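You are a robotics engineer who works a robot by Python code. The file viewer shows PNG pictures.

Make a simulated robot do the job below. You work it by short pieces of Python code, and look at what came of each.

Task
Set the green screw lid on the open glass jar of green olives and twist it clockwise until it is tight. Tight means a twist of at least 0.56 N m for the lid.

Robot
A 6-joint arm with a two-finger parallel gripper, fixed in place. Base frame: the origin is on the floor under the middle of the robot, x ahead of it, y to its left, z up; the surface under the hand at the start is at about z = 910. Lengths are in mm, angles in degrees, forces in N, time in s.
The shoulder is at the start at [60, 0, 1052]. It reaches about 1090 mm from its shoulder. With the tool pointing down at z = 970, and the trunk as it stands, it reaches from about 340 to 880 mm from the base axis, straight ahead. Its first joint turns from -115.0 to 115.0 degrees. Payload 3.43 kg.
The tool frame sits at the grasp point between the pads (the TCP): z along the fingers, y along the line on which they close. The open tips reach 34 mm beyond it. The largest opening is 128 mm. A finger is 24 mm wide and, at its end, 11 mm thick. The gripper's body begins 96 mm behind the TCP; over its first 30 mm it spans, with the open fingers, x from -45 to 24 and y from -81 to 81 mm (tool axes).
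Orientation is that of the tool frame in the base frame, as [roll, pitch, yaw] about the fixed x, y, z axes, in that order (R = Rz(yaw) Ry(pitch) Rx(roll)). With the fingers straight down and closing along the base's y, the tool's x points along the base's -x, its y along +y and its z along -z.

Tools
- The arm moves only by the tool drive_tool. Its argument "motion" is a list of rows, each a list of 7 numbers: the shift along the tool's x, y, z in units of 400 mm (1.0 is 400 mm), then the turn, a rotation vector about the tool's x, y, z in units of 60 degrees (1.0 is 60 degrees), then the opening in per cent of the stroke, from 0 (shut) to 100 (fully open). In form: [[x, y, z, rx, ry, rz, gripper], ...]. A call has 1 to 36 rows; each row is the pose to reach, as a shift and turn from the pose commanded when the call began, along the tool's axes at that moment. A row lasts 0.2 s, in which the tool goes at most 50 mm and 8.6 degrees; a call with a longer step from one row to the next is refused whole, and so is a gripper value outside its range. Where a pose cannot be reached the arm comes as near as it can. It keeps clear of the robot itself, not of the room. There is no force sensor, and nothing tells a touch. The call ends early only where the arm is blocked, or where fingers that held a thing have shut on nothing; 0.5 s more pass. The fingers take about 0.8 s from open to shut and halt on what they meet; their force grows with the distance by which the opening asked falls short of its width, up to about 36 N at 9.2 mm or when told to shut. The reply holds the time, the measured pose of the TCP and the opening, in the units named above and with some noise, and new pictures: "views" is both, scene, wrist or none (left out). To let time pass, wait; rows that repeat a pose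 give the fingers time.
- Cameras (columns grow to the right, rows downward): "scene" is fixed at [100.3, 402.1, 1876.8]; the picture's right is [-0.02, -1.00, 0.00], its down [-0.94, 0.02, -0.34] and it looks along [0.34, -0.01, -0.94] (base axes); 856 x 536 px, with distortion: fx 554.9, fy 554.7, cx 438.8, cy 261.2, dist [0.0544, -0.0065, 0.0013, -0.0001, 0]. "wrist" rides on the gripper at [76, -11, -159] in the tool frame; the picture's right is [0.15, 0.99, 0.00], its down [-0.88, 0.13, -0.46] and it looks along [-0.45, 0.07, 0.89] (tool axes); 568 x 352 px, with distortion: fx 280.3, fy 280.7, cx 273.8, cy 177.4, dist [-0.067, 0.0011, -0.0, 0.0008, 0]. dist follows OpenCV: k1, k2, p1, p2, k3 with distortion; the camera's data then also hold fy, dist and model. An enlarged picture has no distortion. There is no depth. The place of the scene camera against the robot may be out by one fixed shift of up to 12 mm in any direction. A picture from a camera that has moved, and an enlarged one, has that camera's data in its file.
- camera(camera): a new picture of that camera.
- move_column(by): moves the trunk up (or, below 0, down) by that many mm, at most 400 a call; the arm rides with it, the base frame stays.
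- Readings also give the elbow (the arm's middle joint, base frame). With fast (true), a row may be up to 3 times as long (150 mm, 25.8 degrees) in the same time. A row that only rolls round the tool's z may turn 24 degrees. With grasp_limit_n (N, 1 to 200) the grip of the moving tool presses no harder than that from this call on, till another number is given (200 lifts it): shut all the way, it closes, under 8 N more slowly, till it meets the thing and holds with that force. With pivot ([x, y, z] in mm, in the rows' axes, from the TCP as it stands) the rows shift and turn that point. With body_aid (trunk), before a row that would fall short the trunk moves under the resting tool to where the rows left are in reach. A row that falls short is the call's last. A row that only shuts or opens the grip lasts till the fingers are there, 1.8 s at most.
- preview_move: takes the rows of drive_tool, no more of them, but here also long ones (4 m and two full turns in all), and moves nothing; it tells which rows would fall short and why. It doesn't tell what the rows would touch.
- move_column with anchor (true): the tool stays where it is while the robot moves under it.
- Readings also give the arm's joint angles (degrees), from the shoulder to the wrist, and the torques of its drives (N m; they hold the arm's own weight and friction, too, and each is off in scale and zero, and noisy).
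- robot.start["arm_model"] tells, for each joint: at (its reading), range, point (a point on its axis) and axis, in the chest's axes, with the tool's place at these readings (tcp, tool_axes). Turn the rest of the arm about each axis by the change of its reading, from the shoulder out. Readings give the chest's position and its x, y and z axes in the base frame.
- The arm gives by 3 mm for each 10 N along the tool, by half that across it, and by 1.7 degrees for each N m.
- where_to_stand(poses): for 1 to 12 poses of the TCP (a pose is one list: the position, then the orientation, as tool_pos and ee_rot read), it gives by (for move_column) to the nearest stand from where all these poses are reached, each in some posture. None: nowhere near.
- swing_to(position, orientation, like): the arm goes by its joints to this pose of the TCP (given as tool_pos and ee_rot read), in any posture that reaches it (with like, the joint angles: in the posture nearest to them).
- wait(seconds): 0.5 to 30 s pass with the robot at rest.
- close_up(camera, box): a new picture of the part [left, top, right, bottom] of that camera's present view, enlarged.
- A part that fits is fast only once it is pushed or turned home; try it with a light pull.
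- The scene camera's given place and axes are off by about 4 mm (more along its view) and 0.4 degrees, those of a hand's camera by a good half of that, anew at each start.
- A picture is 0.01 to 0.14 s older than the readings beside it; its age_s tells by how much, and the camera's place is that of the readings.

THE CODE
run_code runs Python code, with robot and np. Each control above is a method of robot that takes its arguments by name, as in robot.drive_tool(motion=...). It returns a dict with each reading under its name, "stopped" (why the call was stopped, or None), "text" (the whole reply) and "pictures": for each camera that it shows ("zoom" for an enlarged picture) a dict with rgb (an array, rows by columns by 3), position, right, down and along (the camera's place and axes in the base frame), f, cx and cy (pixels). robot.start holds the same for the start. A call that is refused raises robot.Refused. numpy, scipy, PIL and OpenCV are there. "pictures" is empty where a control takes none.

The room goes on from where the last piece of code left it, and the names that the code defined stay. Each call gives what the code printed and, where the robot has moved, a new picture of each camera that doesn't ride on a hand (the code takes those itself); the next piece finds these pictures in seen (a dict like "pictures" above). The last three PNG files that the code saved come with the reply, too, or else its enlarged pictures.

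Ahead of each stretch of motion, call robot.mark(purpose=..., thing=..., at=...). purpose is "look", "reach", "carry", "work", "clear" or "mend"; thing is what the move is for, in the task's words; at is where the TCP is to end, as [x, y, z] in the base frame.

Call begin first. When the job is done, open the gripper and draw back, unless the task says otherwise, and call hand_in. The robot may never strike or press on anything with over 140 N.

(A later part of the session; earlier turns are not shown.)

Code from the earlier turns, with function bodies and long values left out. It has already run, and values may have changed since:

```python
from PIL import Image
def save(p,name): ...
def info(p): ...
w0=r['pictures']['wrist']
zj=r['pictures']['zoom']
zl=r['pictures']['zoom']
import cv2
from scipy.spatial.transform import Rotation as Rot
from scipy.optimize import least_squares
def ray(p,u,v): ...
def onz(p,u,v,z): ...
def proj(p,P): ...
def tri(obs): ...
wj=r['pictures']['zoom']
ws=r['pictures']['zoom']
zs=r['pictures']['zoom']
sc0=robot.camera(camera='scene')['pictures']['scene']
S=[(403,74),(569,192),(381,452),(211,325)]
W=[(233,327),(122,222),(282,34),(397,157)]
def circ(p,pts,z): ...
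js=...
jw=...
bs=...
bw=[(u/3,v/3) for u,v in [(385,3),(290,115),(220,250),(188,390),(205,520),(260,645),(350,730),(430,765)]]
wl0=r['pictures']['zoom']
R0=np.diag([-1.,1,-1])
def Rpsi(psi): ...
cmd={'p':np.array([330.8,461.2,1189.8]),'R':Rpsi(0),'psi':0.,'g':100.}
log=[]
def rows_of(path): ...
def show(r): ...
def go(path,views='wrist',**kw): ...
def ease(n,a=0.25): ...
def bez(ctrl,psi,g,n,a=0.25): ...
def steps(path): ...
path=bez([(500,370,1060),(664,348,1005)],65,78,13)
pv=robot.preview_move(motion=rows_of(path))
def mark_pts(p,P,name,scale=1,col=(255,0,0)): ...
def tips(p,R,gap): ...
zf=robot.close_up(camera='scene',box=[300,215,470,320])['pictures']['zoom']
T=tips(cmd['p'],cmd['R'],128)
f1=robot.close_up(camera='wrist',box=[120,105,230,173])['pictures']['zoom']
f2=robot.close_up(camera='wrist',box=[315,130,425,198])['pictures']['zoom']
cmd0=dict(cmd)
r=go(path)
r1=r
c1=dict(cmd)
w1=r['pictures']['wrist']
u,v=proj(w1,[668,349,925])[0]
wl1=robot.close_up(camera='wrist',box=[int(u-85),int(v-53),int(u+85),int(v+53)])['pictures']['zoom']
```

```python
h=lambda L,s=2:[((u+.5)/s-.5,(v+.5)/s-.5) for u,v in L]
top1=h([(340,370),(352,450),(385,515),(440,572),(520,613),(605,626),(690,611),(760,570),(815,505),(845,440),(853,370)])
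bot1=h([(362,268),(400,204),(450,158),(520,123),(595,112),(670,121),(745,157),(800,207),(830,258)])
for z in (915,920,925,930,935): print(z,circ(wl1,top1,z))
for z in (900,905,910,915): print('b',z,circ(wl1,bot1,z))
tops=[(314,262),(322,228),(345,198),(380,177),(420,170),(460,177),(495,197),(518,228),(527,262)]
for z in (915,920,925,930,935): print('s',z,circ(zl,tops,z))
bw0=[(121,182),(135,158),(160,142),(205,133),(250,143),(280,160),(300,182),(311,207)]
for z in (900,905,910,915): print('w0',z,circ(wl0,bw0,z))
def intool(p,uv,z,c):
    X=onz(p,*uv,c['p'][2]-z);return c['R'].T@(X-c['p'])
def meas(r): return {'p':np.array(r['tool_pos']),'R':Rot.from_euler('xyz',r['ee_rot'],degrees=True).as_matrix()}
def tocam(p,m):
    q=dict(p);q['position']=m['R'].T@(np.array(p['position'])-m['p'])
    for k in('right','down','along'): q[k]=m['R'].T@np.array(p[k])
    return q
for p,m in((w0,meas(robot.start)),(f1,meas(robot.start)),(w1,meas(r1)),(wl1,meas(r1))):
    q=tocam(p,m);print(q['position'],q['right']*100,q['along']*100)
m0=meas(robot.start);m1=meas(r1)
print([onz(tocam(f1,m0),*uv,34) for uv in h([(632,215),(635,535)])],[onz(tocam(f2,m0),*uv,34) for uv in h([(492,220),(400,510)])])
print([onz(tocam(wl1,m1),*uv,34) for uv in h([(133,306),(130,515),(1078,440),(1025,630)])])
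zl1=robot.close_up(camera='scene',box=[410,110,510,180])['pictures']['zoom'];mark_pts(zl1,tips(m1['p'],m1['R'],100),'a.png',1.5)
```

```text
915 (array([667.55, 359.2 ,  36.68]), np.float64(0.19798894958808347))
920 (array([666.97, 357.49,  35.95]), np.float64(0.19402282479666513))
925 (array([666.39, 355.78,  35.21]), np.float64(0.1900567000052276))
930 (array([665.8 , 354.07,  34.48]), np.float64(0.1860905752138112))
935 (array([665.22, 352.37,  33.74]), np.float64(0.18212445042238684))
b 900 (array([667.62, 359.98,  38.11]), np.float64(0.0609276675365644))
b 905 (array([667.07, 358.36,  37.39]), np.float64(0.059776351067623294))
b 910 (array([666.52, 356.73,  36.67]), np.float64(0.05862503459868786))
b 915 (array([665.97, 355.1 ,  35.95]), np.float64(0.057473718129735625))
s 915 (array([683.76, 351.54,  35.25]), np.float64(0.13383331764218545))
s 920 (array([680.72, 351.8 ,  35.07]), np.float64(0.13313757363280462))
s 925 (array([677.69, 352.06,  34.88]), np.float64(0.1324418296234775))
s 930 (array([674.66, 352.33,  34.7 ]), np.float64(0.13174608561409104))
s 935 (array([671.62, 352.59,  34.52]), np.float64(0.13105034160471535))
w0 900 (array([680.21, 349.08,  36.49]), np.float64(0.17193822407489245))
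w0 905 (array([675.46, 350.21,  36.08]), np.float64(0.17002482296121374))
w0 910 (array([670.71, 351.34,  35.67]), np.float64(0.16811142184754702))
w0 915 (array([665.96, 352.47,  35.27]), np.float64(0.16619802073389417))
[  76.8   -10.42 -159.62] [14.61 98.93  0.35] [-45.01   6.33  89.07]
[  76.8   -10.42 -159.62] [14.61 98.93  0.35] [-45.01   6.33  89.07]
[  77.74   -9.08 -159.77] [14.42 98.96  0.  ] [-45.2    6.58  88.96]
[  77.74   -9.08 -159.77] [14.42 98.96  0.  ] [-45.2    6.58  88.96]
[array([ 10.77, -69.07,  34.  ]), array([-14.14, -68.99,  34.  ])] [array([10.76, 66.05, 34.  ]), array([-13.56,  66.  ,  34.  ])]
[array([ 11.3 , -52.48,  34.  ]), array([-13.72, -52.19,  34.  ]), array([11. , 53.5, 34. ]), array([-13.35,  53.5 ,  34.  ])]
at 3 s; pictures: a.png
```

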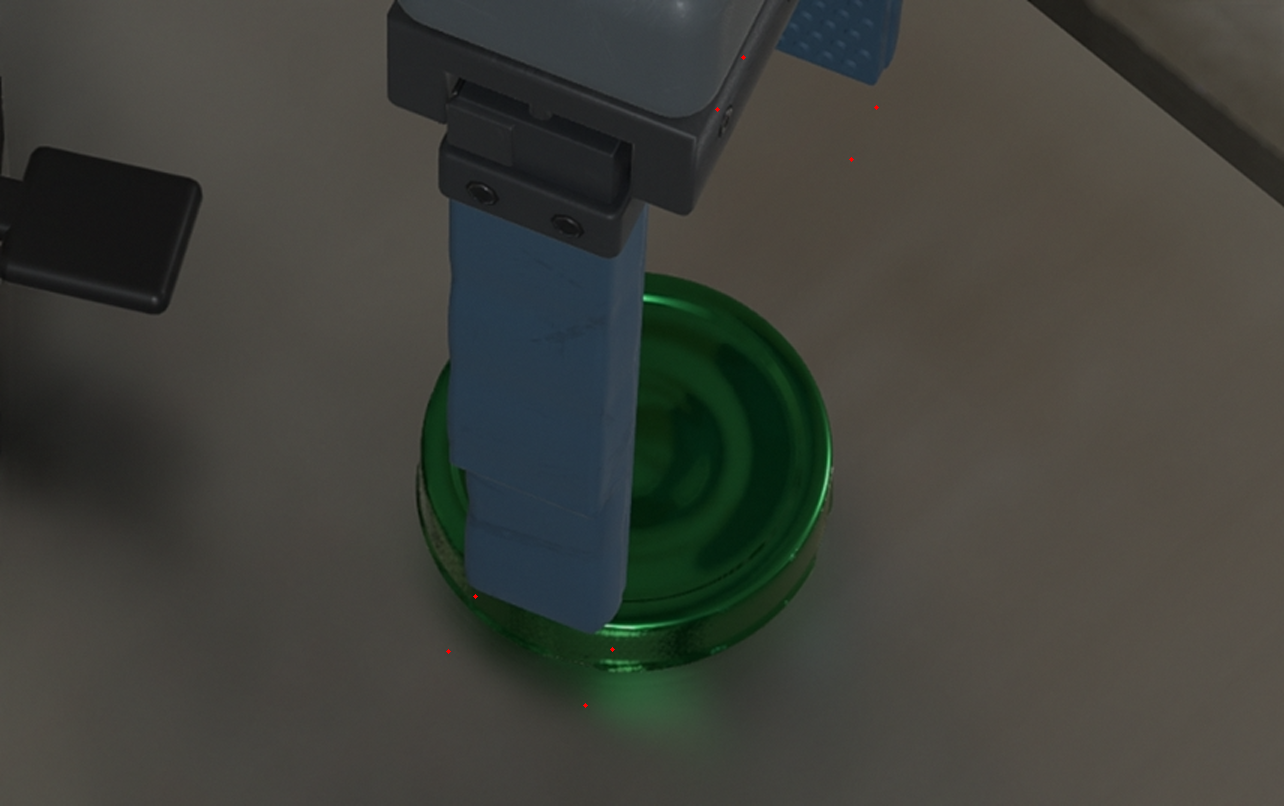

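```python
Wpos=np.array([76.3,-10.7,-159.3])
q=tocam(w0,{'p':cmd0['p'],'R':cmd0['R']});q1=tocam(w1,c1);print(q['position'],q1['position'])
WA=Rot.from_matrix(np.array([np.c_[a['right'],a['down'],a['along']] for a in (q,q1)])).mean().as_matrix();print(WA*100)
Spos=np.array(sc0['position']);SA=Rot.from_matrix(np.c_[sc0['right'],sc0['down'],sc0['along']]).as_matrix()
I={'p':np.zeros(3),'R':np.eye(3)}
def setp(p,pos,A):
    q=dict(p);q.update(position=pos,right=A[:,0],down=A[:,1],along=A[:,2]);return q
def wc(p,c,e): return setp(p,c['p']+c['R']@(Wpos+WA@e[:3]),c['R']@WA@Rot.from_rotvec(np.radians(e[3:6])).as_matrix())
def scc(p,e): return setp(p,Spos+SA@e[:3],SA@Rot.from_rotvec(np.radians(e[3:6])).as_matrix())
def cres(p,pts,c,z,r): return np.array([np.linalg.norm(onz(p,u,v,z)[:2]-c)-r for u,v in pts])
def pres(p,uv,X):
    o,d=ray(p,*uv);e=(X-o)-d*(d@(X-o));return np.array([e@p['right'],e@p['down']])
top2=h([(421,440),(430,380),(447,345),(660,274),(730,295),(790,345),(822,400),(832,460)],1.5)
bot2=h([(420,515),(445,575),(500,632),(560,662),(620,671),(690,663),(750,637),(800,592)],1.5)
def res(x):
    ew,es=x[:6],x[6:12];zc,lx,ly,lh,lr,lrb,jx,jy,jz,jr,jb,jbz,tz=x[12:25];sp=x[25:33].reshape(4,2);sz=x[33]
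    R=[ew/np.array([2,2,4,.25,.25,.25]),es/np.array([7,7,9,.35,.35,.35]),[(zc-910)/3,(tz-33.3)/.7,(jbz-zc-5)/3,(lrb-lr-.5)/.4]]
    for p,uv,X in [(f1,(632,215),(11.8,-65)),(f1,(635,535),(-11.8,-65)),(f2,(492,220),(11.8,65)),(f2,(400,510),(-11.8,65)),(wl1,(133,306),(11.8,-50.9)),(wl1,(130,515),(-11.8,-50.9)),(wl1,(1078,440),(11.8,50.9)),(wl1,(1025,630),(-11.8,50.9))]:
        R.append(pres(wc(p,I,ew),h([uv])[0],np.array([*X,tz]))/.4)
    for p,c,uv,X in [(zf,cmd0,h([(421,720)]),(11.8,65)),(zf,cmd0,h([(1402,711)]),(11.8,-65)),(zl1,c1,h([(875,86)],1.5),(11.8,-50.9))]:
        R.append(pres(scc(p,es),uv[0],c['p']+c['R']@np.array([*X,tz]))/.7)
    L=np.array([lx,ly]);J=np.array([jx,jy])
    R+=[cres(wc(wl1,c1,ew),top1,L,zc+lh,lr)/.7,cres(wc(wl1,c1,ew),bot1,L,zc+1,lrb)/.7,cres(wc(wl0,cmd0,ew),bw0,L,zc+.5,lrb)/1.2,
        cres(scc(zl,es),tops,L,zc+lh,lr)/.7,cres(scc(zl1,es),top2,L,zc+lh,lr)/.7,cres(scc(zl1,es),bot2,L,zc+.5,lrb)/.7,
        cres(scc(zj,es),js,J,jz,jr)/.8,cres(wc(wj,cmd0,ew),jw,J,jz,jr)/.8,cres(scc(zj,es),bs,J,jbz,jb)/.8,cres(wc(wj,cmd0,ew),bw,J,jbz,jb)/.8]
    for i in range(4):
        X=np.r_[sp[i],sz];R+=[pres(scc(zs,es),S[i],X)/1,pres(wc(ws,cmd0,ew),W[i],X)/1]
    return np.concatenate(R)
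x0=np.r_[np.zeros(12),910,667,355,15,35,35.5,219,572,1040,31,43,915,33.5,np.array([onz(ws,*q,940)[:2] for q in W]).ravel(),940]
f=least_squares(res,x0);sd=np.sqrt(np.diag(np.linalg.inv(f.jac.T@f.jac)));X1=f.x
print(f.x[:6],f.x[6:12]);print(dict(zip('zc,lx,ly,lh,lr,lrb,jx,jy,jz,jr,jb,jbz,tz'.split(','),[(round(float(a),1),round(float(b),1)) for a,b in zip(f.x[12:25],sd[12:25])])));print(f.cost*2,len(f.fun));print(f.fun[:38])
```

```text
[  77.3  -10.4 -159.5] [  77.93   -8.21 -159.6 ]
[[ 14.61 -88.05 -45.1 ]
 [ 98.93  13.13   6.42]
 [  0.27 -45.55  89.02]]
[ 1.03 -1.91  5.6  -0.01  0.19  0.02] [ 4.26  5.18  8.12 -0.18 -0.28 -0.41]
{'zc': (910.2, 1.2), 'lx': (666.8, 0.3), 'ly': (355.5, 0.4), 'lh': (13.6, 1.2), 'lr': (34.7, 0.3), 'lrb': (35.2, 0.3), 'jx': (221.6, 0.6), 'jy': (570.9, 0.9), 'jz': (1041.8, 2.3), 'jr': (30.1, 0.2), 'jb': (42.3, 0.5), 'jbz': (916.0, 2.8), 'tz': (33.0, 0.7)}
30.752130903280648 152
[ 0.52 -0.95  1.4  -0.03  0.75  0.09  0.61  0.74  0.9  -0.52 -0.79 -1.17
  0.08 -0.44  0.26  0.13  0.33  0.27  0.13 -0.61 -0.1   0.11 -0.15  0.4
  0.35  0.12 -0.43 -0.98  0.05  0.12 -0.2   0.52  0.52  0.15  0.42 -0.11
 -0.45 -0.09]
at 3 s; pictures: none, as the robot has not moved
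```

```python
ew=X1[:6];es=X1[6:12]
robot.mark(purpose='reach',thing='green screw lid',at=[667,355.5,946])
r=go(bez([(666.8,355.5,985),(666.8,355.5,946)],65,66,5)); r2=r;c2=dict(cmd)
LB=[175,105,375,229]
wl2=robot.close_up(camera='wrist',box=LB)['pictures']['zoom']
def ring(c,z,r,n=48): a=np.linspace(0,2*np.pi,n,endpoint=False);return np.c_[c[0]+r*np.cos(a),c[1]+r*np.sin(a),np.full(n,z)]
mark_pts(wc(wl2,c2,ew),np.r_[ring((666.8,355.5),923.8,34.7),ring((666.8,355.5),911,35.2)],'a.png',2)
```

```text
{'stopped': None, 'time': 4.5, 'tool_pos': [664.7, 354.6, 944.3], 'ee_rot': [-179.9, -0.2, -115.1], 'finger_gap': 85.9, 'joint angles': [-30.4, 41.0, 0.0, 75.0, -0.2, 64.1, -34.5], 'joint torques': [-0.78, -31.8, -1.45, -11.14, -0.04, -0.06, 0.0], 'chest position': [61.2, -0.1, 1052.1]}
at 4 s; pictures: scene, a.png
```

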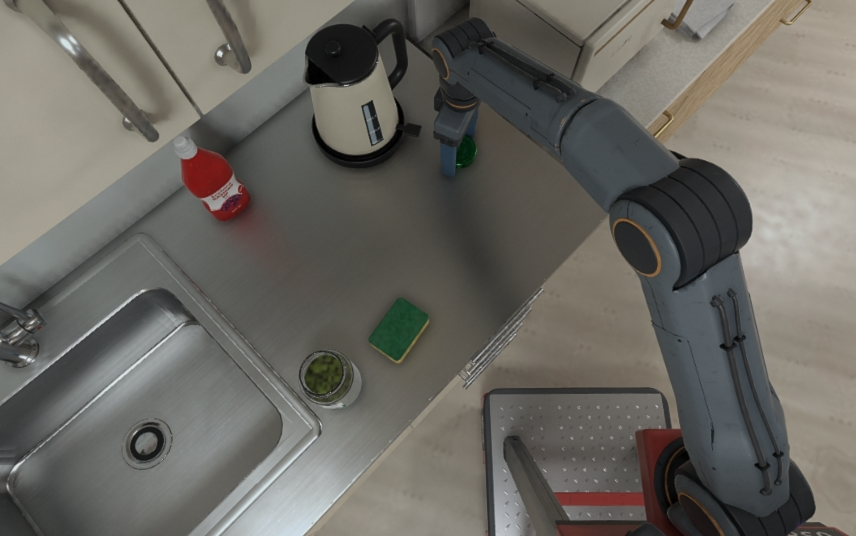

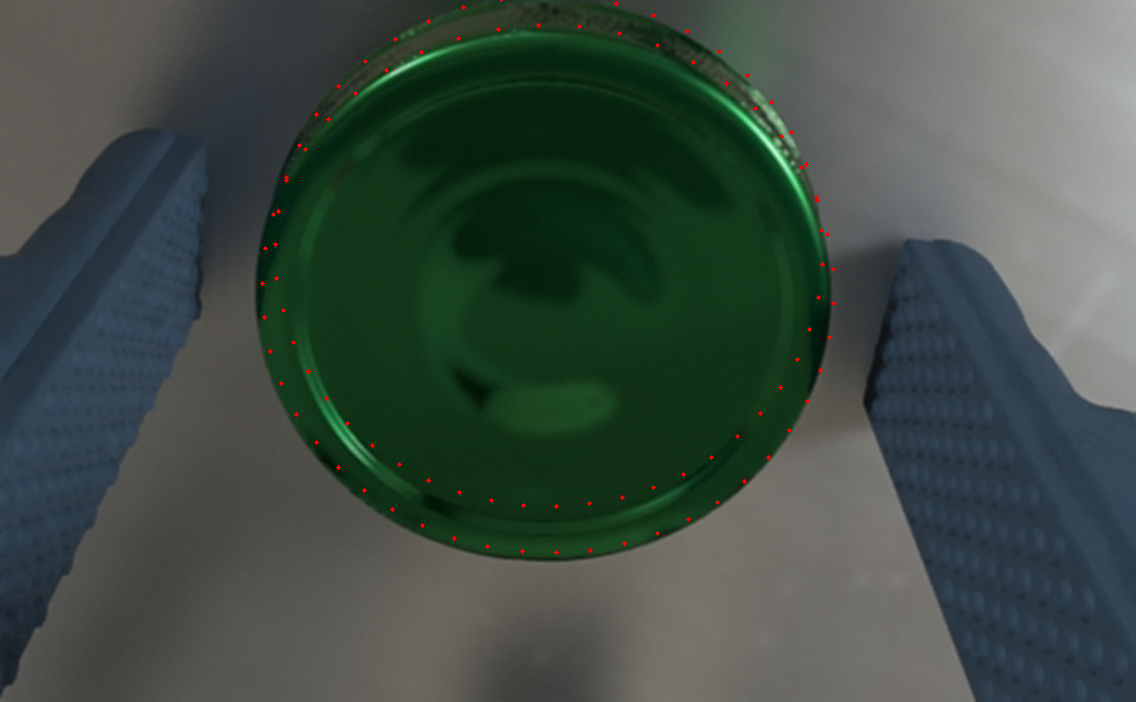

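```python
r=go([(cmd['p'],65,0)]); r3=r;c3=dict(cmd)
LB=[175,95,375,219]
wl3=robot.close_up(camera='wrist',box=LB)['pictures']['zoom']
mark_pts(wc(wl3,I,ew),np.r_[ring((0,0),21.5,34.7),ring((0,0),34.5,35.2)],'a.png',2)
z=robot.close_up(camera='scene',box=[410,120,510,190])['pictures']['zoom'];save(z,'b.png');zl3=z
```

```text
{'stopped': None, 'time': 5.8, 'tool_pos': [664.7, 354.9, 944.5], 'ee_rot': [-179.9, -0.2, -115.1], 'finger_gap': 70.2, 'joint angles': [-30.4, 41.0, 0.0, 74.9, -0.2, 64.2, -34.5], 'joint torques': [-0.99, -32.03, -1.49, -11.68, -0.1, -0.03, 0.02], 'chest position': [61.3, -0.1, 1052.1]}
at 6 s; pictures: scene, a.png, b.png
```

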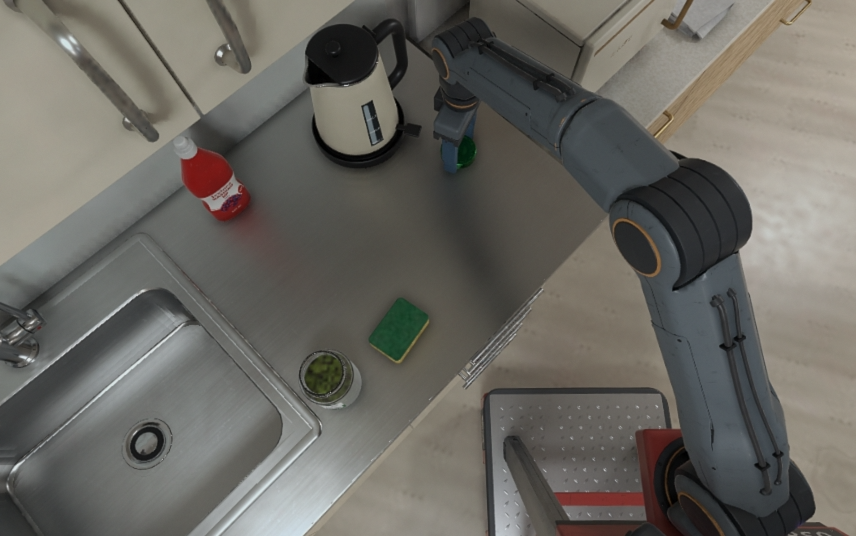

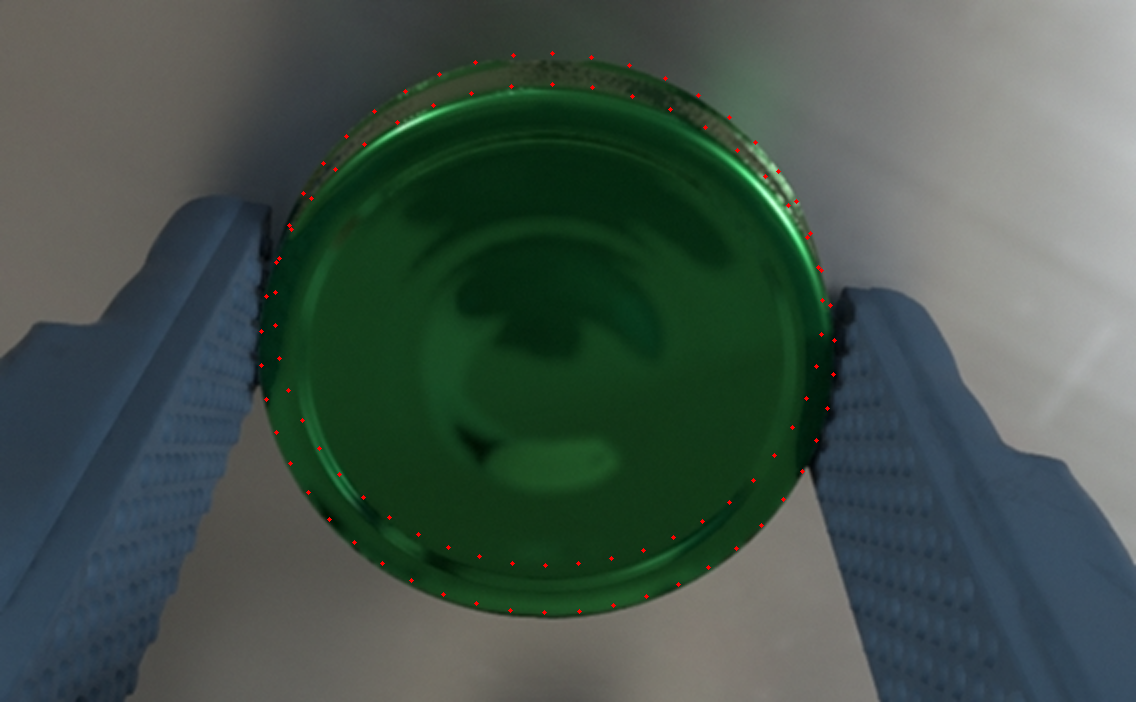

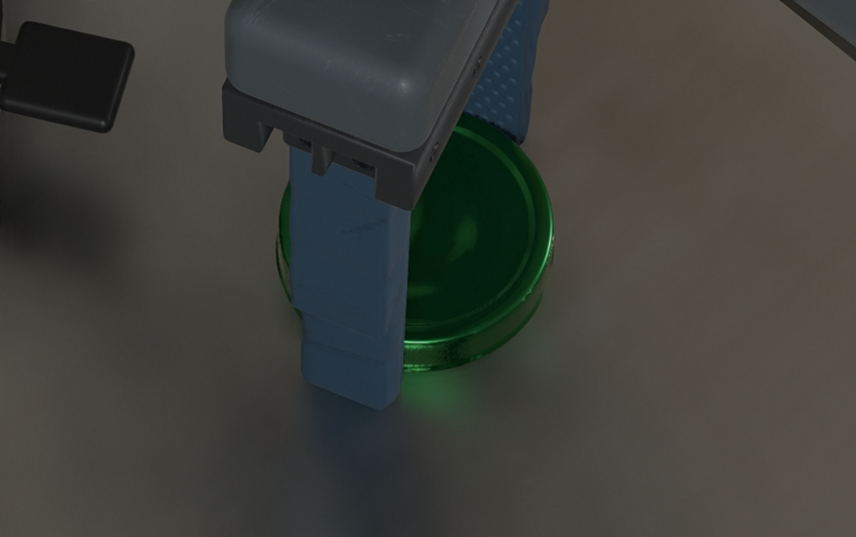

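```python
path=bez([(664,354,1040),(420,410,1125),(258,512,1112)],226,0,23,a=0.17)
print(steps(path)); pv=robot.preview_move(motion=rows_of(path)); print(pv['text'])
if 'every row is in reach' in pv['text']:
    robot.mark(purpose='carry',thing='green screw lid',at=[222,571,1066])
    r=go(path); r4=r;c4=dict(cmd);w4=r['pictures']['wrist']
    mark_pts(wc(w4,c4,ew),ring((221.6,570.9),1041.8,30.1),'w.png',2)
    u,v=proj(wc(w4,c4,ew),[221.6,570.9,1030])[0]
    wj4=robot.close_up(camera='wrist',box=[int(u-110),max(0,int(v-68)),int(u+110),int(v+68)])['pictures']['zoom']
    mark_pts(wc(wj4,c4,ew),ring((221.6,570.9),1041.8,30.1),'a.png',3)
```

```text
(np.float64(31.62254684211307), np.float64(8.433734939759063))
every row is in reach
{'stopped': None, 'time': 10.7, 'tool_pos': [256.2, 512.7, 1110.5], 'ee_rot': [179.8, 0.0, 45.9], 'finger_gap': 70.2, 'joint angles': [-69.1, 13.2, 0.0, 94.6, -0.2, 72.2, -156.8], 'joint torques': [-0.73, -20.99, -1.27, -11.83, -0.01, -0.16, -0.02], 'chest position': [61.2, -0.1, 1052.1]}
at 11 s; pictures: scene, w.png, a.png
```

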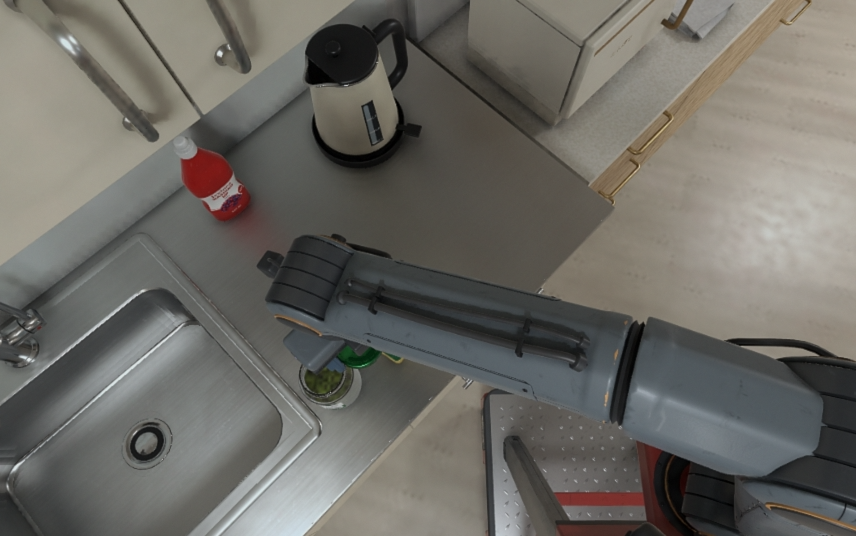

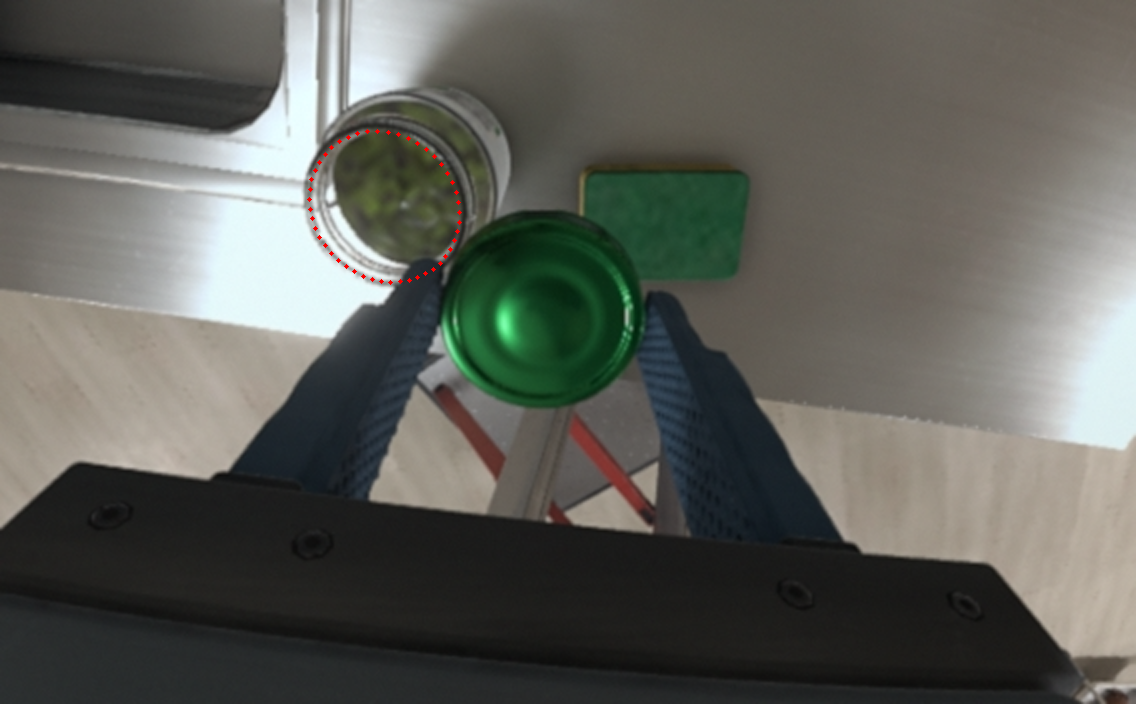

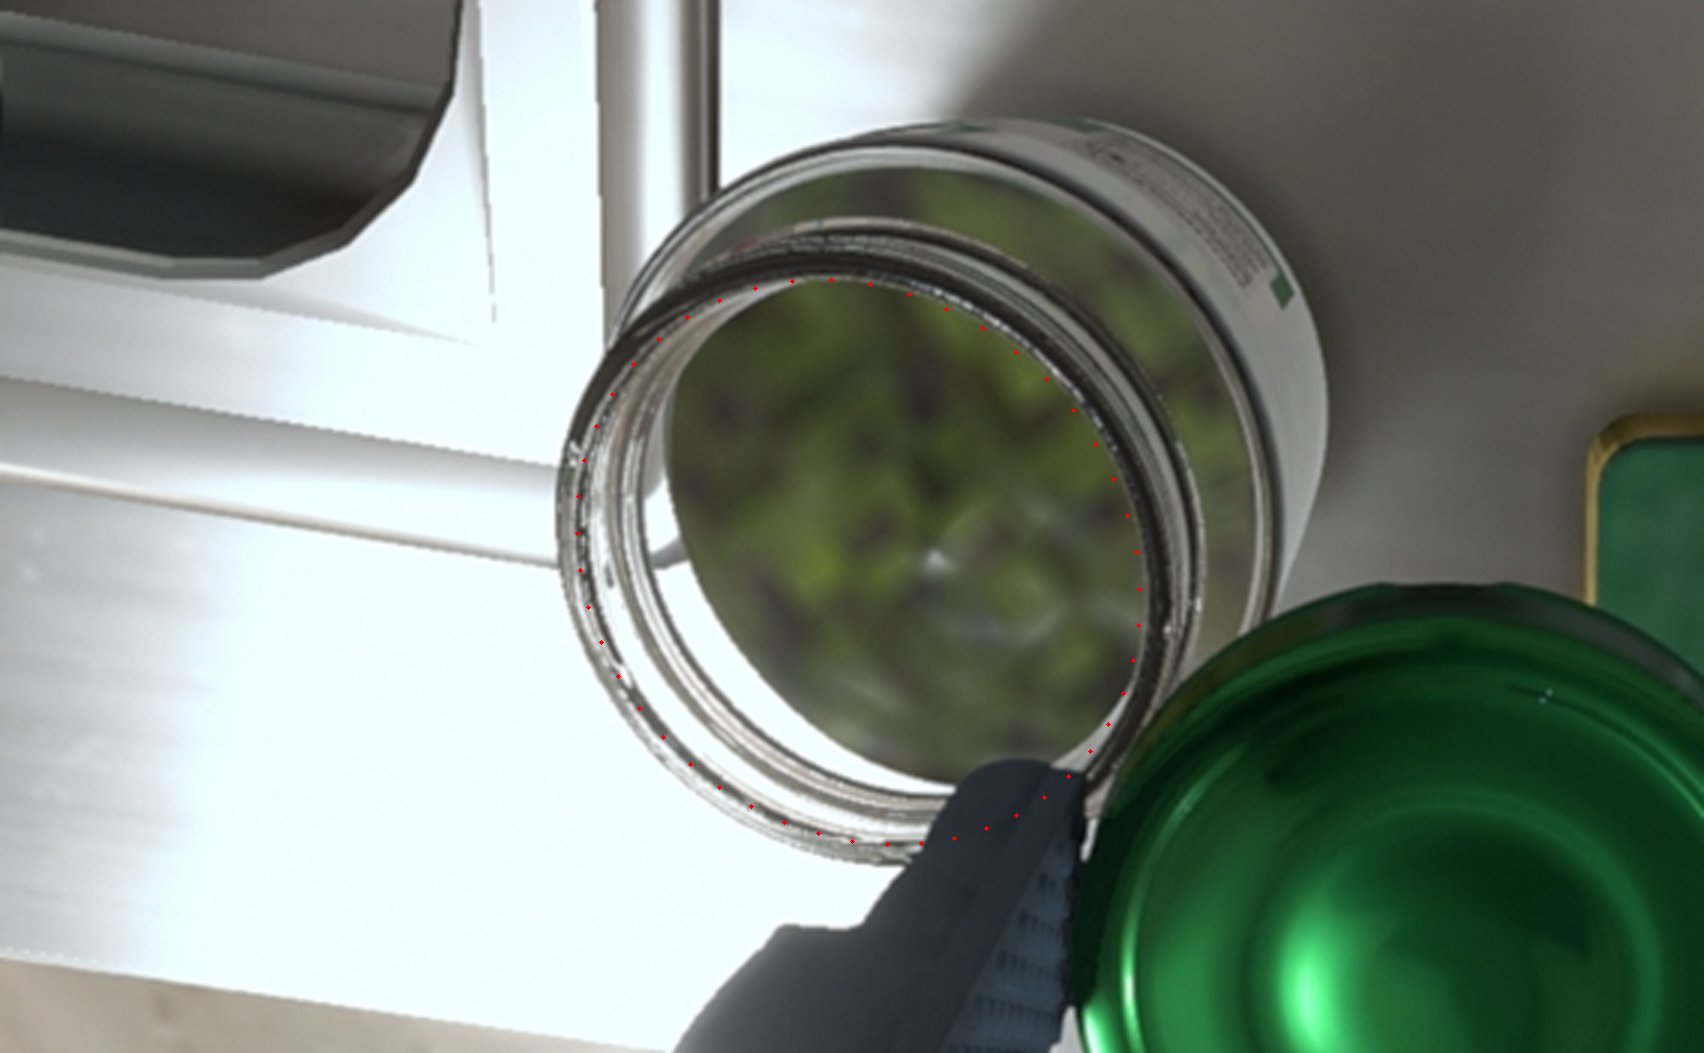

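```python
j4=h([(830,276),(910,289),(990,324),(1060,382),(1110,455),(1140,535),(1147,600),(1135,675),(1105,735),(880,840),(800,823),(720,782),(650,714),(605,635),(586,550),(590,465),(620,392),(680,327),(750,290)],3)
j4o=h([(555,520),(565,445),(595,375),(562,590),(590,665),(640,740),(720,810),(800,850),(880,865)],3)
bead4=h([(860,216),(950,231),(1030,266),(1100,322),(1160,400),(1195,480),(1207,560),(1200,635)],3)
sh4=h([(630,305),(690,210),(770,158),(850,134),(1010,155),(1100,203),(1180,276),(1240,370),(1272,460),(1282,540)],3)
b4=h([(1100,119),(1170,147),(1240,203),(1290,272),(1320,345),(1328,410),(1322,465)],3)
sz_=lambda L:[(230+u/3,80+v/3) for u,v in L]
beads=sz_([(770,220),(825,305),(855,400),(857,490),(835,600),(780,700),(690,785),(580,838),(460,856),(350,845)])
beadw=h([(668,3),(600,100),(545,230),(527,370),(537,500),(580,610),(660,700),(750,748)],3)
shs=sz_([(450,70),(560,61),(680,85),(790,145),(900,260),(955,370),(974,490),(955,630),(890,765),(780,880),(640,948),(500,962),(250,875),(150,760),(95,620)])
shw=h([(510,3),(430,140),(385,280),(378,420),(405,570),(470,700),(570,790),(750,837),(900,820),(1000,775)],3)
jso=sz_([(92,470),(115,345),(190,225),(300,135),(400,98)])
jwo=h([(1420,10),(1445,110),(1445,230),(1410,380),(1330,535),(1220,650),(1100,718)],3)
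def res2(x):
    ew,es=x[:6],x[6:12];jx,jy,jz,jr,jb,jbz=x[18:24];J=np.array([jx,jy]);ro,bz,br,sz,sr=x[34:39]
    c={'p':c4['p']+x[39:42],'R':c4['R']@Rot.from_rotvec(np.radians(x[42:45])).as_matrix()}
    a=wc(wj4,c,ew);b=scc(zj,es);d=wc(wj,cmd0,ew)
    return np.concatenate([res(x[:34]),x[39:42]/.7,x[42:45]/.2,cres(a,j4,J,jz,jr)/.5,cres(a,b4,J,jbz,jb)/.8,cres(a,j4o,J,jz-1,ro)/.5,cres(b,jso,J,jz-1,ro)/.8,cres(d,jwo,J,jz-1,ro)/.8,
      cres(a,bead4,J,bz,br)/.5,cres(b,beads,J,bz,br)/.8,cres(d,beadw,J,bz,br)/.8,cres(a,sh4,J,sz,sr)/.6,cres(b,shs,J,sz,sr)/.8,cres(d,shw,J,sz,sr)/.8])
f=least_squares(res2,np.r_[X1,33,1027,34,1010,42,np.zeros(6)]);X2=f.x;sd=np.sqrt(np.diag(np.linalg.inv(f.jac.T@f.jac)))
print(X2[:12]);print(X2[12:25]);print(sd[12:25]);print(X2[34:],sd[34:],f.cost*2,len(f.fun))
wl4=robot.close_up(camera='wrist',box=LB)['pictures']['zoom']
mark_pts(wc(wl4,I,ew),np.r_[ring((0,0),21.5,34.7),ring((0,0),34.5,35.2)],'a.png',2)
z4=robot.close_up(camera='scene',box=[275,325,415,415])['pictures']['zoom']
mark_pts(scc(z4,X2[6:12]),np.r_[ring(c4['p'],c4['p'][2]-21.5,34.7),ring(c4['p'],c4['p'][2]-34.5,35.2),ring(X2[18:20],X2[20],X2[21])],'b.png',2)
```

```text
[ 1.   -2.07  5.63 -0.05  0.19  0.03  4.42  5.45  9.2  -0.15 -0.29 -0.39]
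[ 910.53  666.79  355.43   13.48   34.64   35.21  221.96  570.65 1041.7
   30.09   42.25  917.02   32.99]
[1.15 0.28 0.35 1.19 0.25 0.29 0.46 0.54 1.45 0.17 0.4  2.54 0.67]
[  33.29 1025.73   34.76 1005.39   42.07   -0.25    0.13   -0.07   -0.05
   -0.07   -0.01] [0.24 2.44 0.36 1.81 0.22 0.48 0.54 0.58 0.16 0.16 0.2 ] 61.26192064884917 266
at 11 s; pictures: a.png, b.png
```

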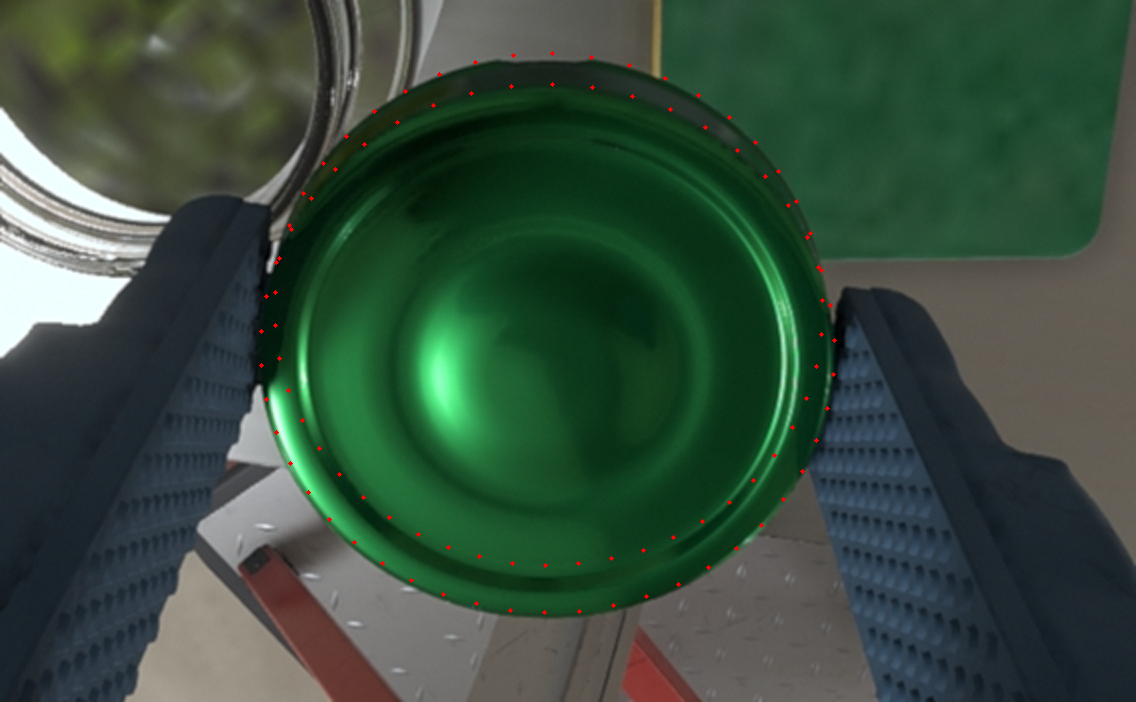

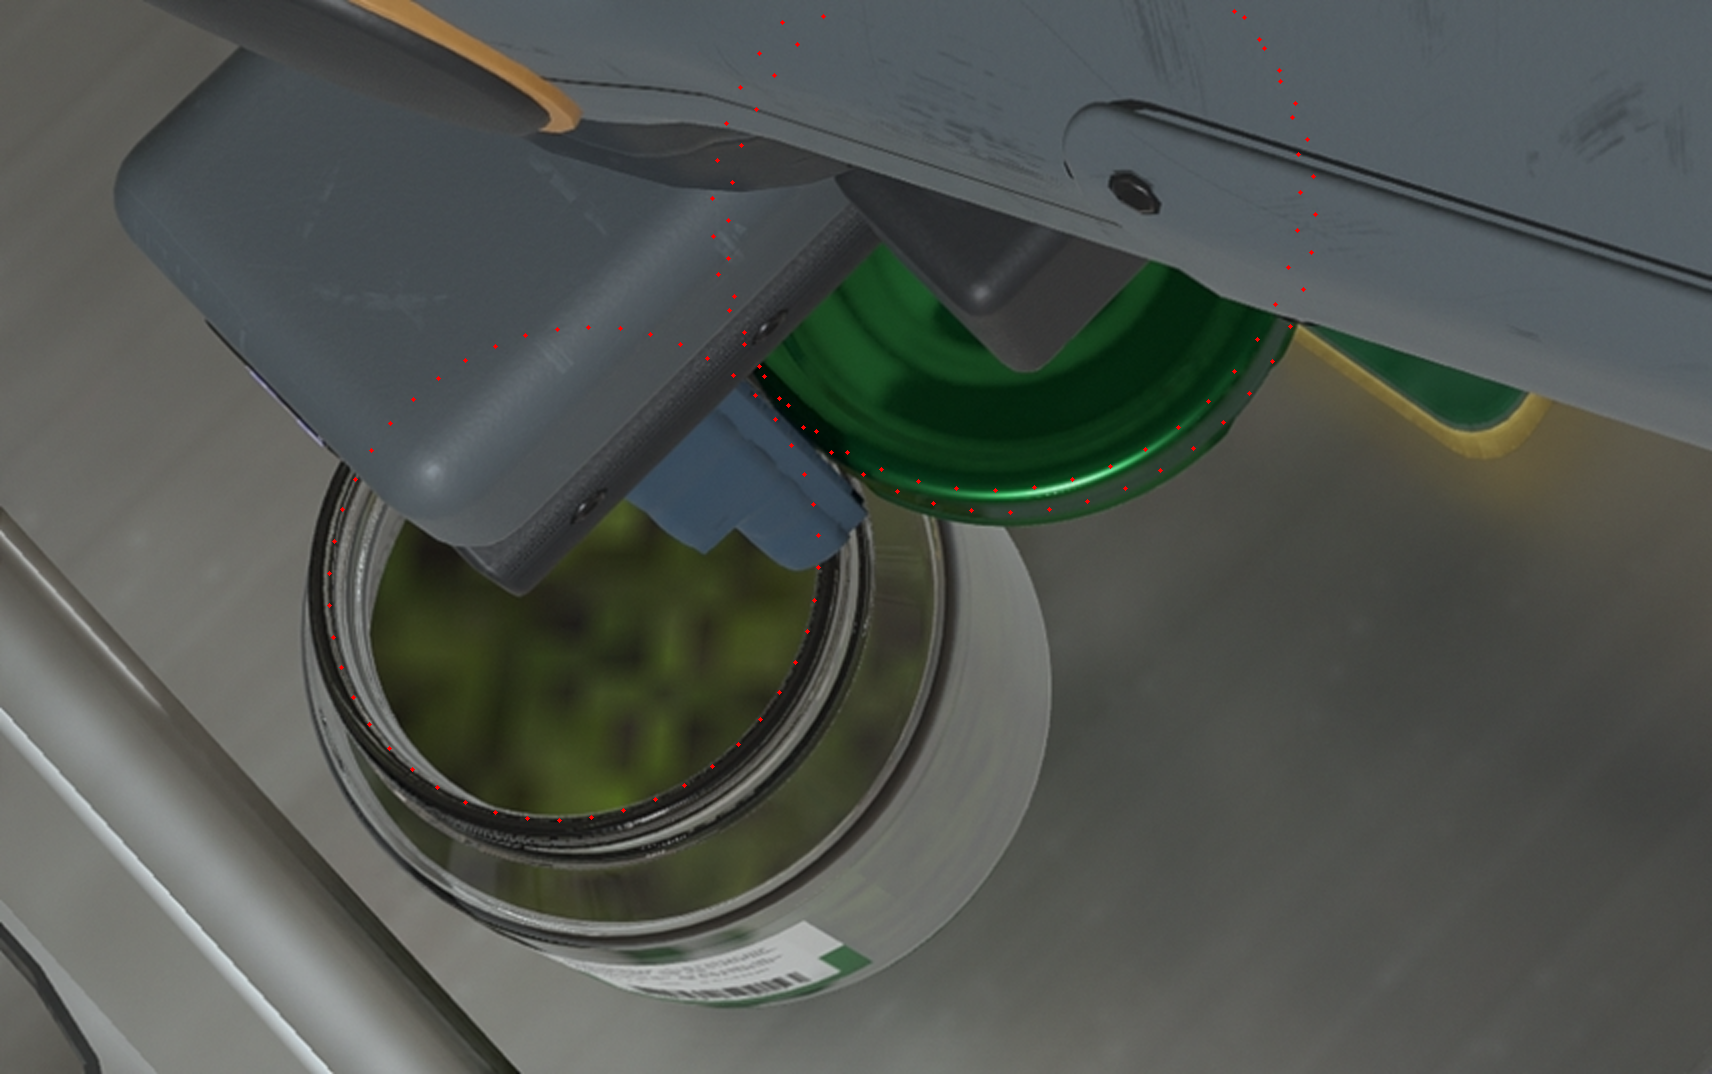

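```python
ew=X2[:6];es=X2[6:12];J=X2[18:20].copy()
path=bez([(232,556,1112),(222,570.6,1104),(222,570.6,1082)],238,0,6,a=0.3)
print(steps(path))
r=go(path); r5=r;c5=dict(cmd);w5=r['pictures']['wrist']
JB=[185,60,365,172]
wj5=robot.close_up(camera='wrist',box=JB)['pictures']['zoom']
def jar_rings(J): return np.r_[ring(J,1040.7,33.3),ring(J,1025.7,34.76),ring(J,1005.4,42.07),ring(J,917,42.25)]
mark_pts(wc(wj5,c5,ew),jar_rings(J),'a.png',3)
z5=robot.close_up(camera='scene',box=[265,335,395,425])['pictures']['zoom']
mark_pts(scc(z5,es),jar_rings(J),'b.png',1)
```

```text
(np.float64(23.917292698806232), np.float64(2.857142857142861))
{'stopped': None, 'time': 12.3, 'tool_pos': [221.7, 569.9, 1080.5], 'ee_rot': [-179.9, -0.1, 58.1], 'finger_gap': 70.2, 'joint angles': [-74.2, 20.0, 0.0, 89.5, 0.1, 70.5, -164.0], 'joint torques': [-0.65, -24.46, -1.12, -11.89, -0.02, -0.09, 0.01], 'chest position': [61.2, 0.0, 1052.1]}
at 12 s; pictures: scene, a.png, b.png
```

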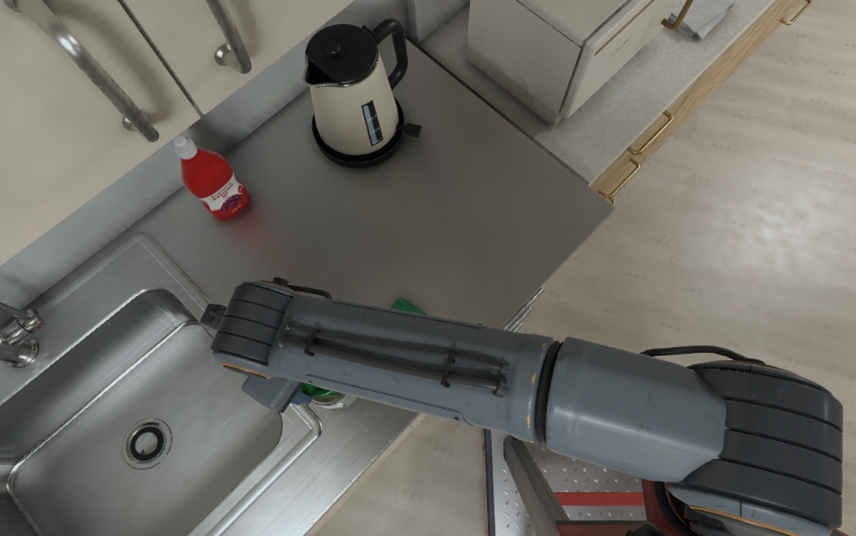

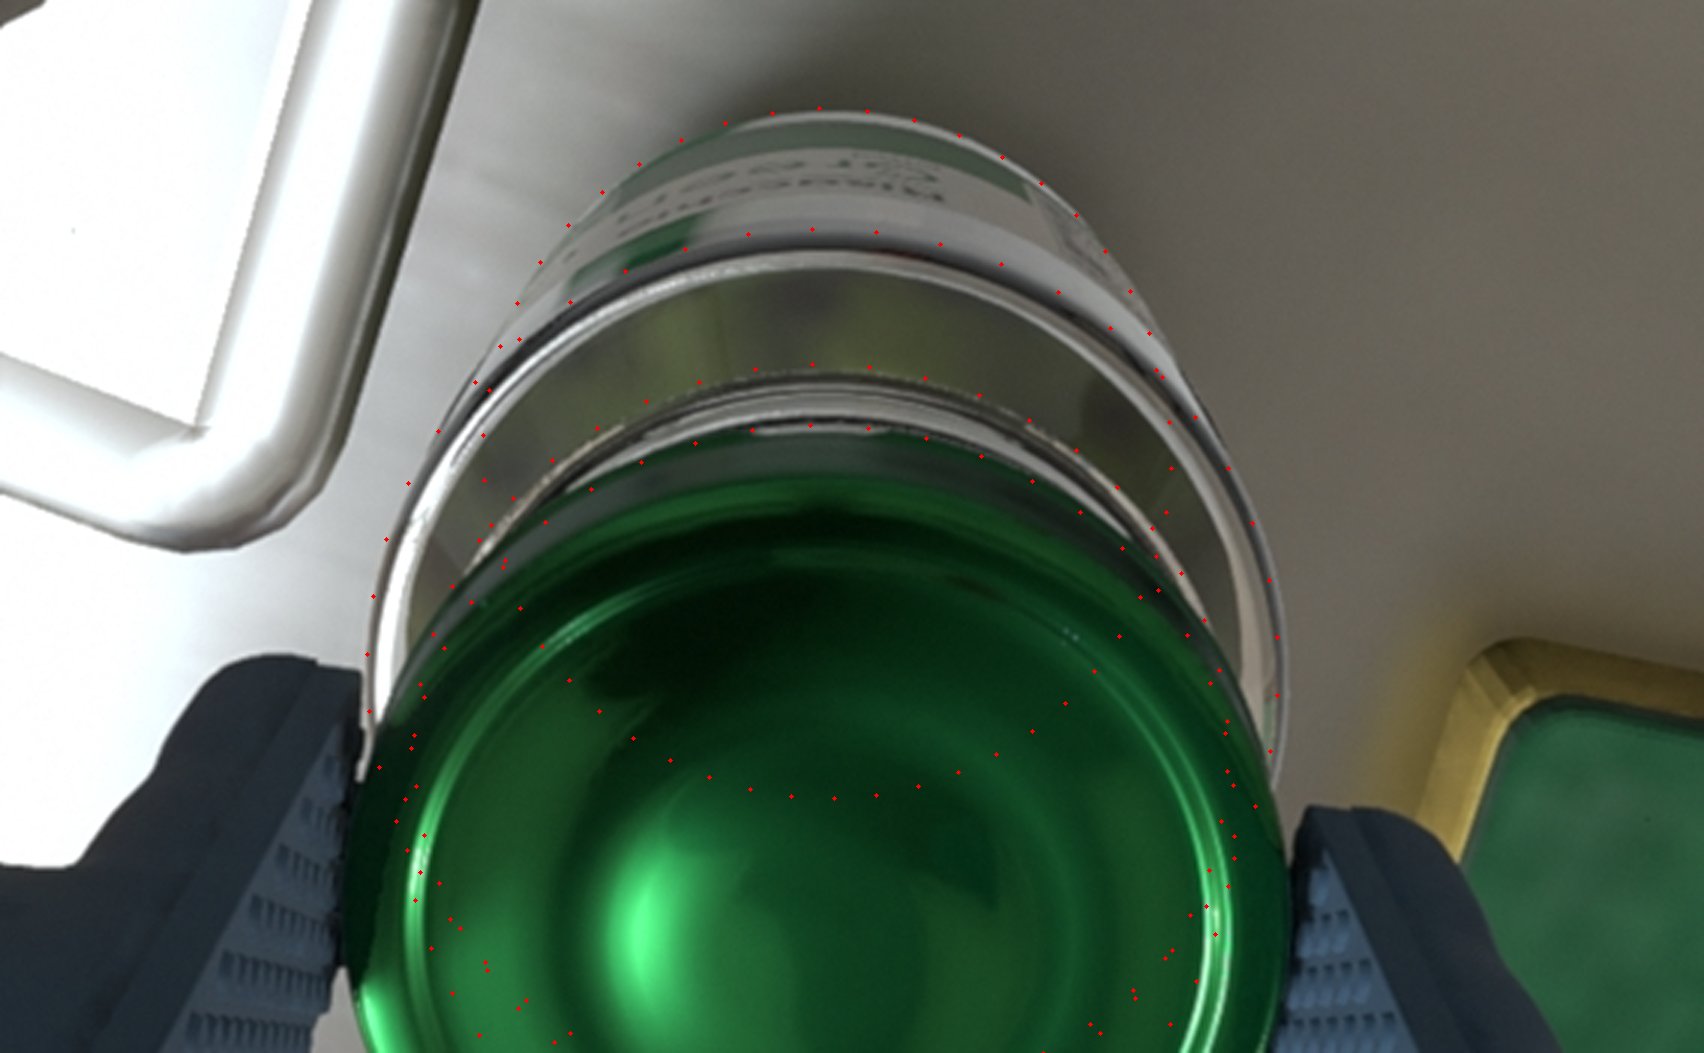

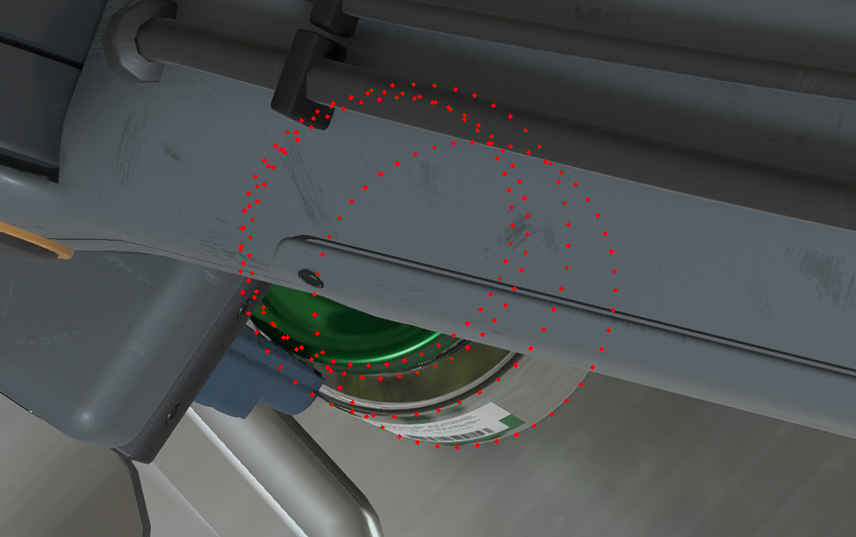

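```python
JC=np.array([222.5,570.3])
SB=[285,365,385,425]
def look(tag=''):
    a=robot.close_up(camera='wrist',box=[165,65,385,215])['pictures']['zoom']
    b=robot.close_up(camera='scene',box=SB)['pictures']['zoom']
    mark_pts(wc(a,I,ew),ring((-.4,0),21,34.8,24),'a.png',2); mark_pts(scc(b,es),ring(J,917,42.25,36),'b.png',1)
    return a,b
A5,B5=look()
r=go([((*JC,z),238,0) for z in (1079,1075,1071,1068,1065.5,1064)]);r6=r;c6=dict(cmd)
A6,B6=look()
```

```text
{'stopped': None, 'time': 13.6, 'tool_pos': [222.4, 569.3, 1068.8], 'ee_rot': [-179.9, -0.2, 58.1], 'finger_gap': 70.2, 'joint angles': [-74.1, 20.4, 0.0, 90.4, 0.1, 69.0, -164.0], 'joint torques': [-0.97, -16.89, -1.21, -6.98, -0.27, -0.65, 0.03], 'chest position': [61.1, -0.4, 1052.2]}
at 14 s; pictures: scene, a.png, b.png
```

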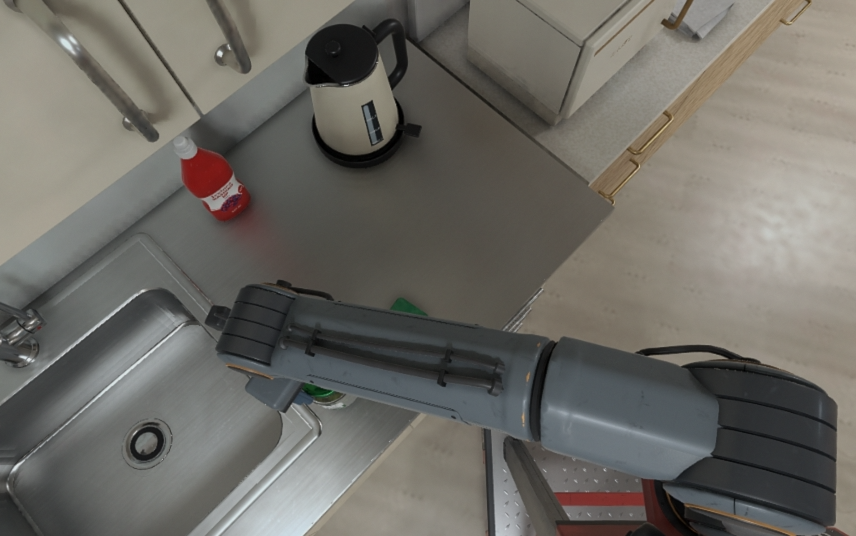

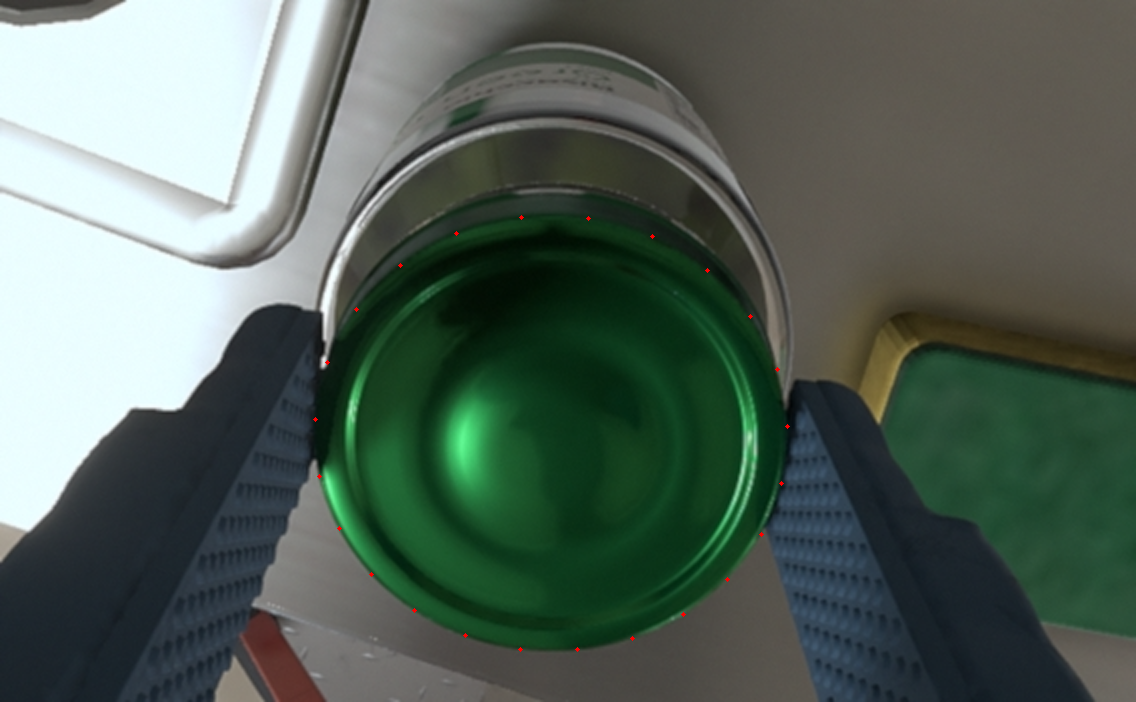

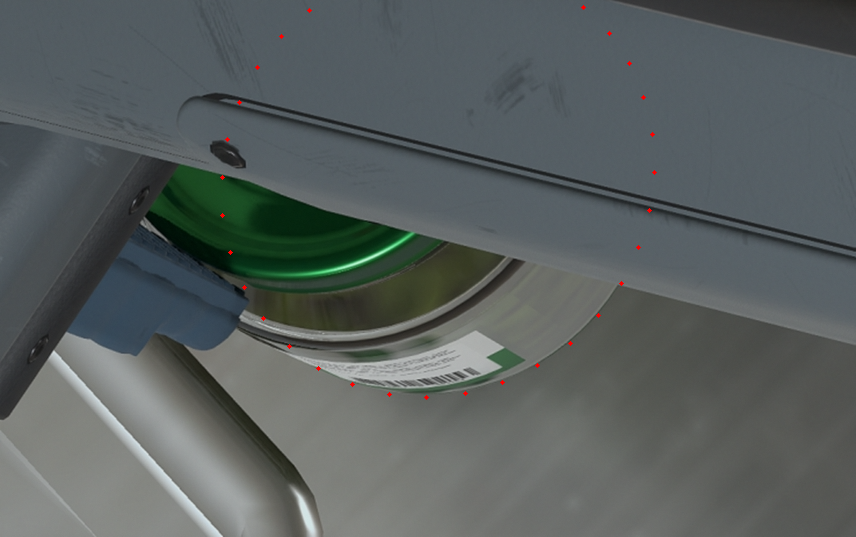

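```python
robot.mark(purpose='work',thing='green screw lid',at=[222.5,570.3,1066])
path=bez([(*JC,1064)],118,0,11,a=0.2);print(steps(path))
r=go(path);r7=r;c7=dict(cmd)
A7,B7=look()
```

```text
(np.float64(0.0), np.float64(13.636363636363654))
{'stopped': None, 'time': 16.1, 'tool_pos': [223.2, 569.3, 1067.4], 'ee_rot': [-179.8, 0.0, -61.5], 'finger_gap': 70.2, 'joint angles': [-74.2, 20.6, 0.0, 90.4, -0.1, 69.1, -44.1], 'joint torques': [-1.07, -18.59, -1.37, -8.53, -0.08, -0.38, 0.0], 'chest position': [61.1, -0.3, 1052.1]}
at 16 s; pictures: scene, a.png, b.png
```

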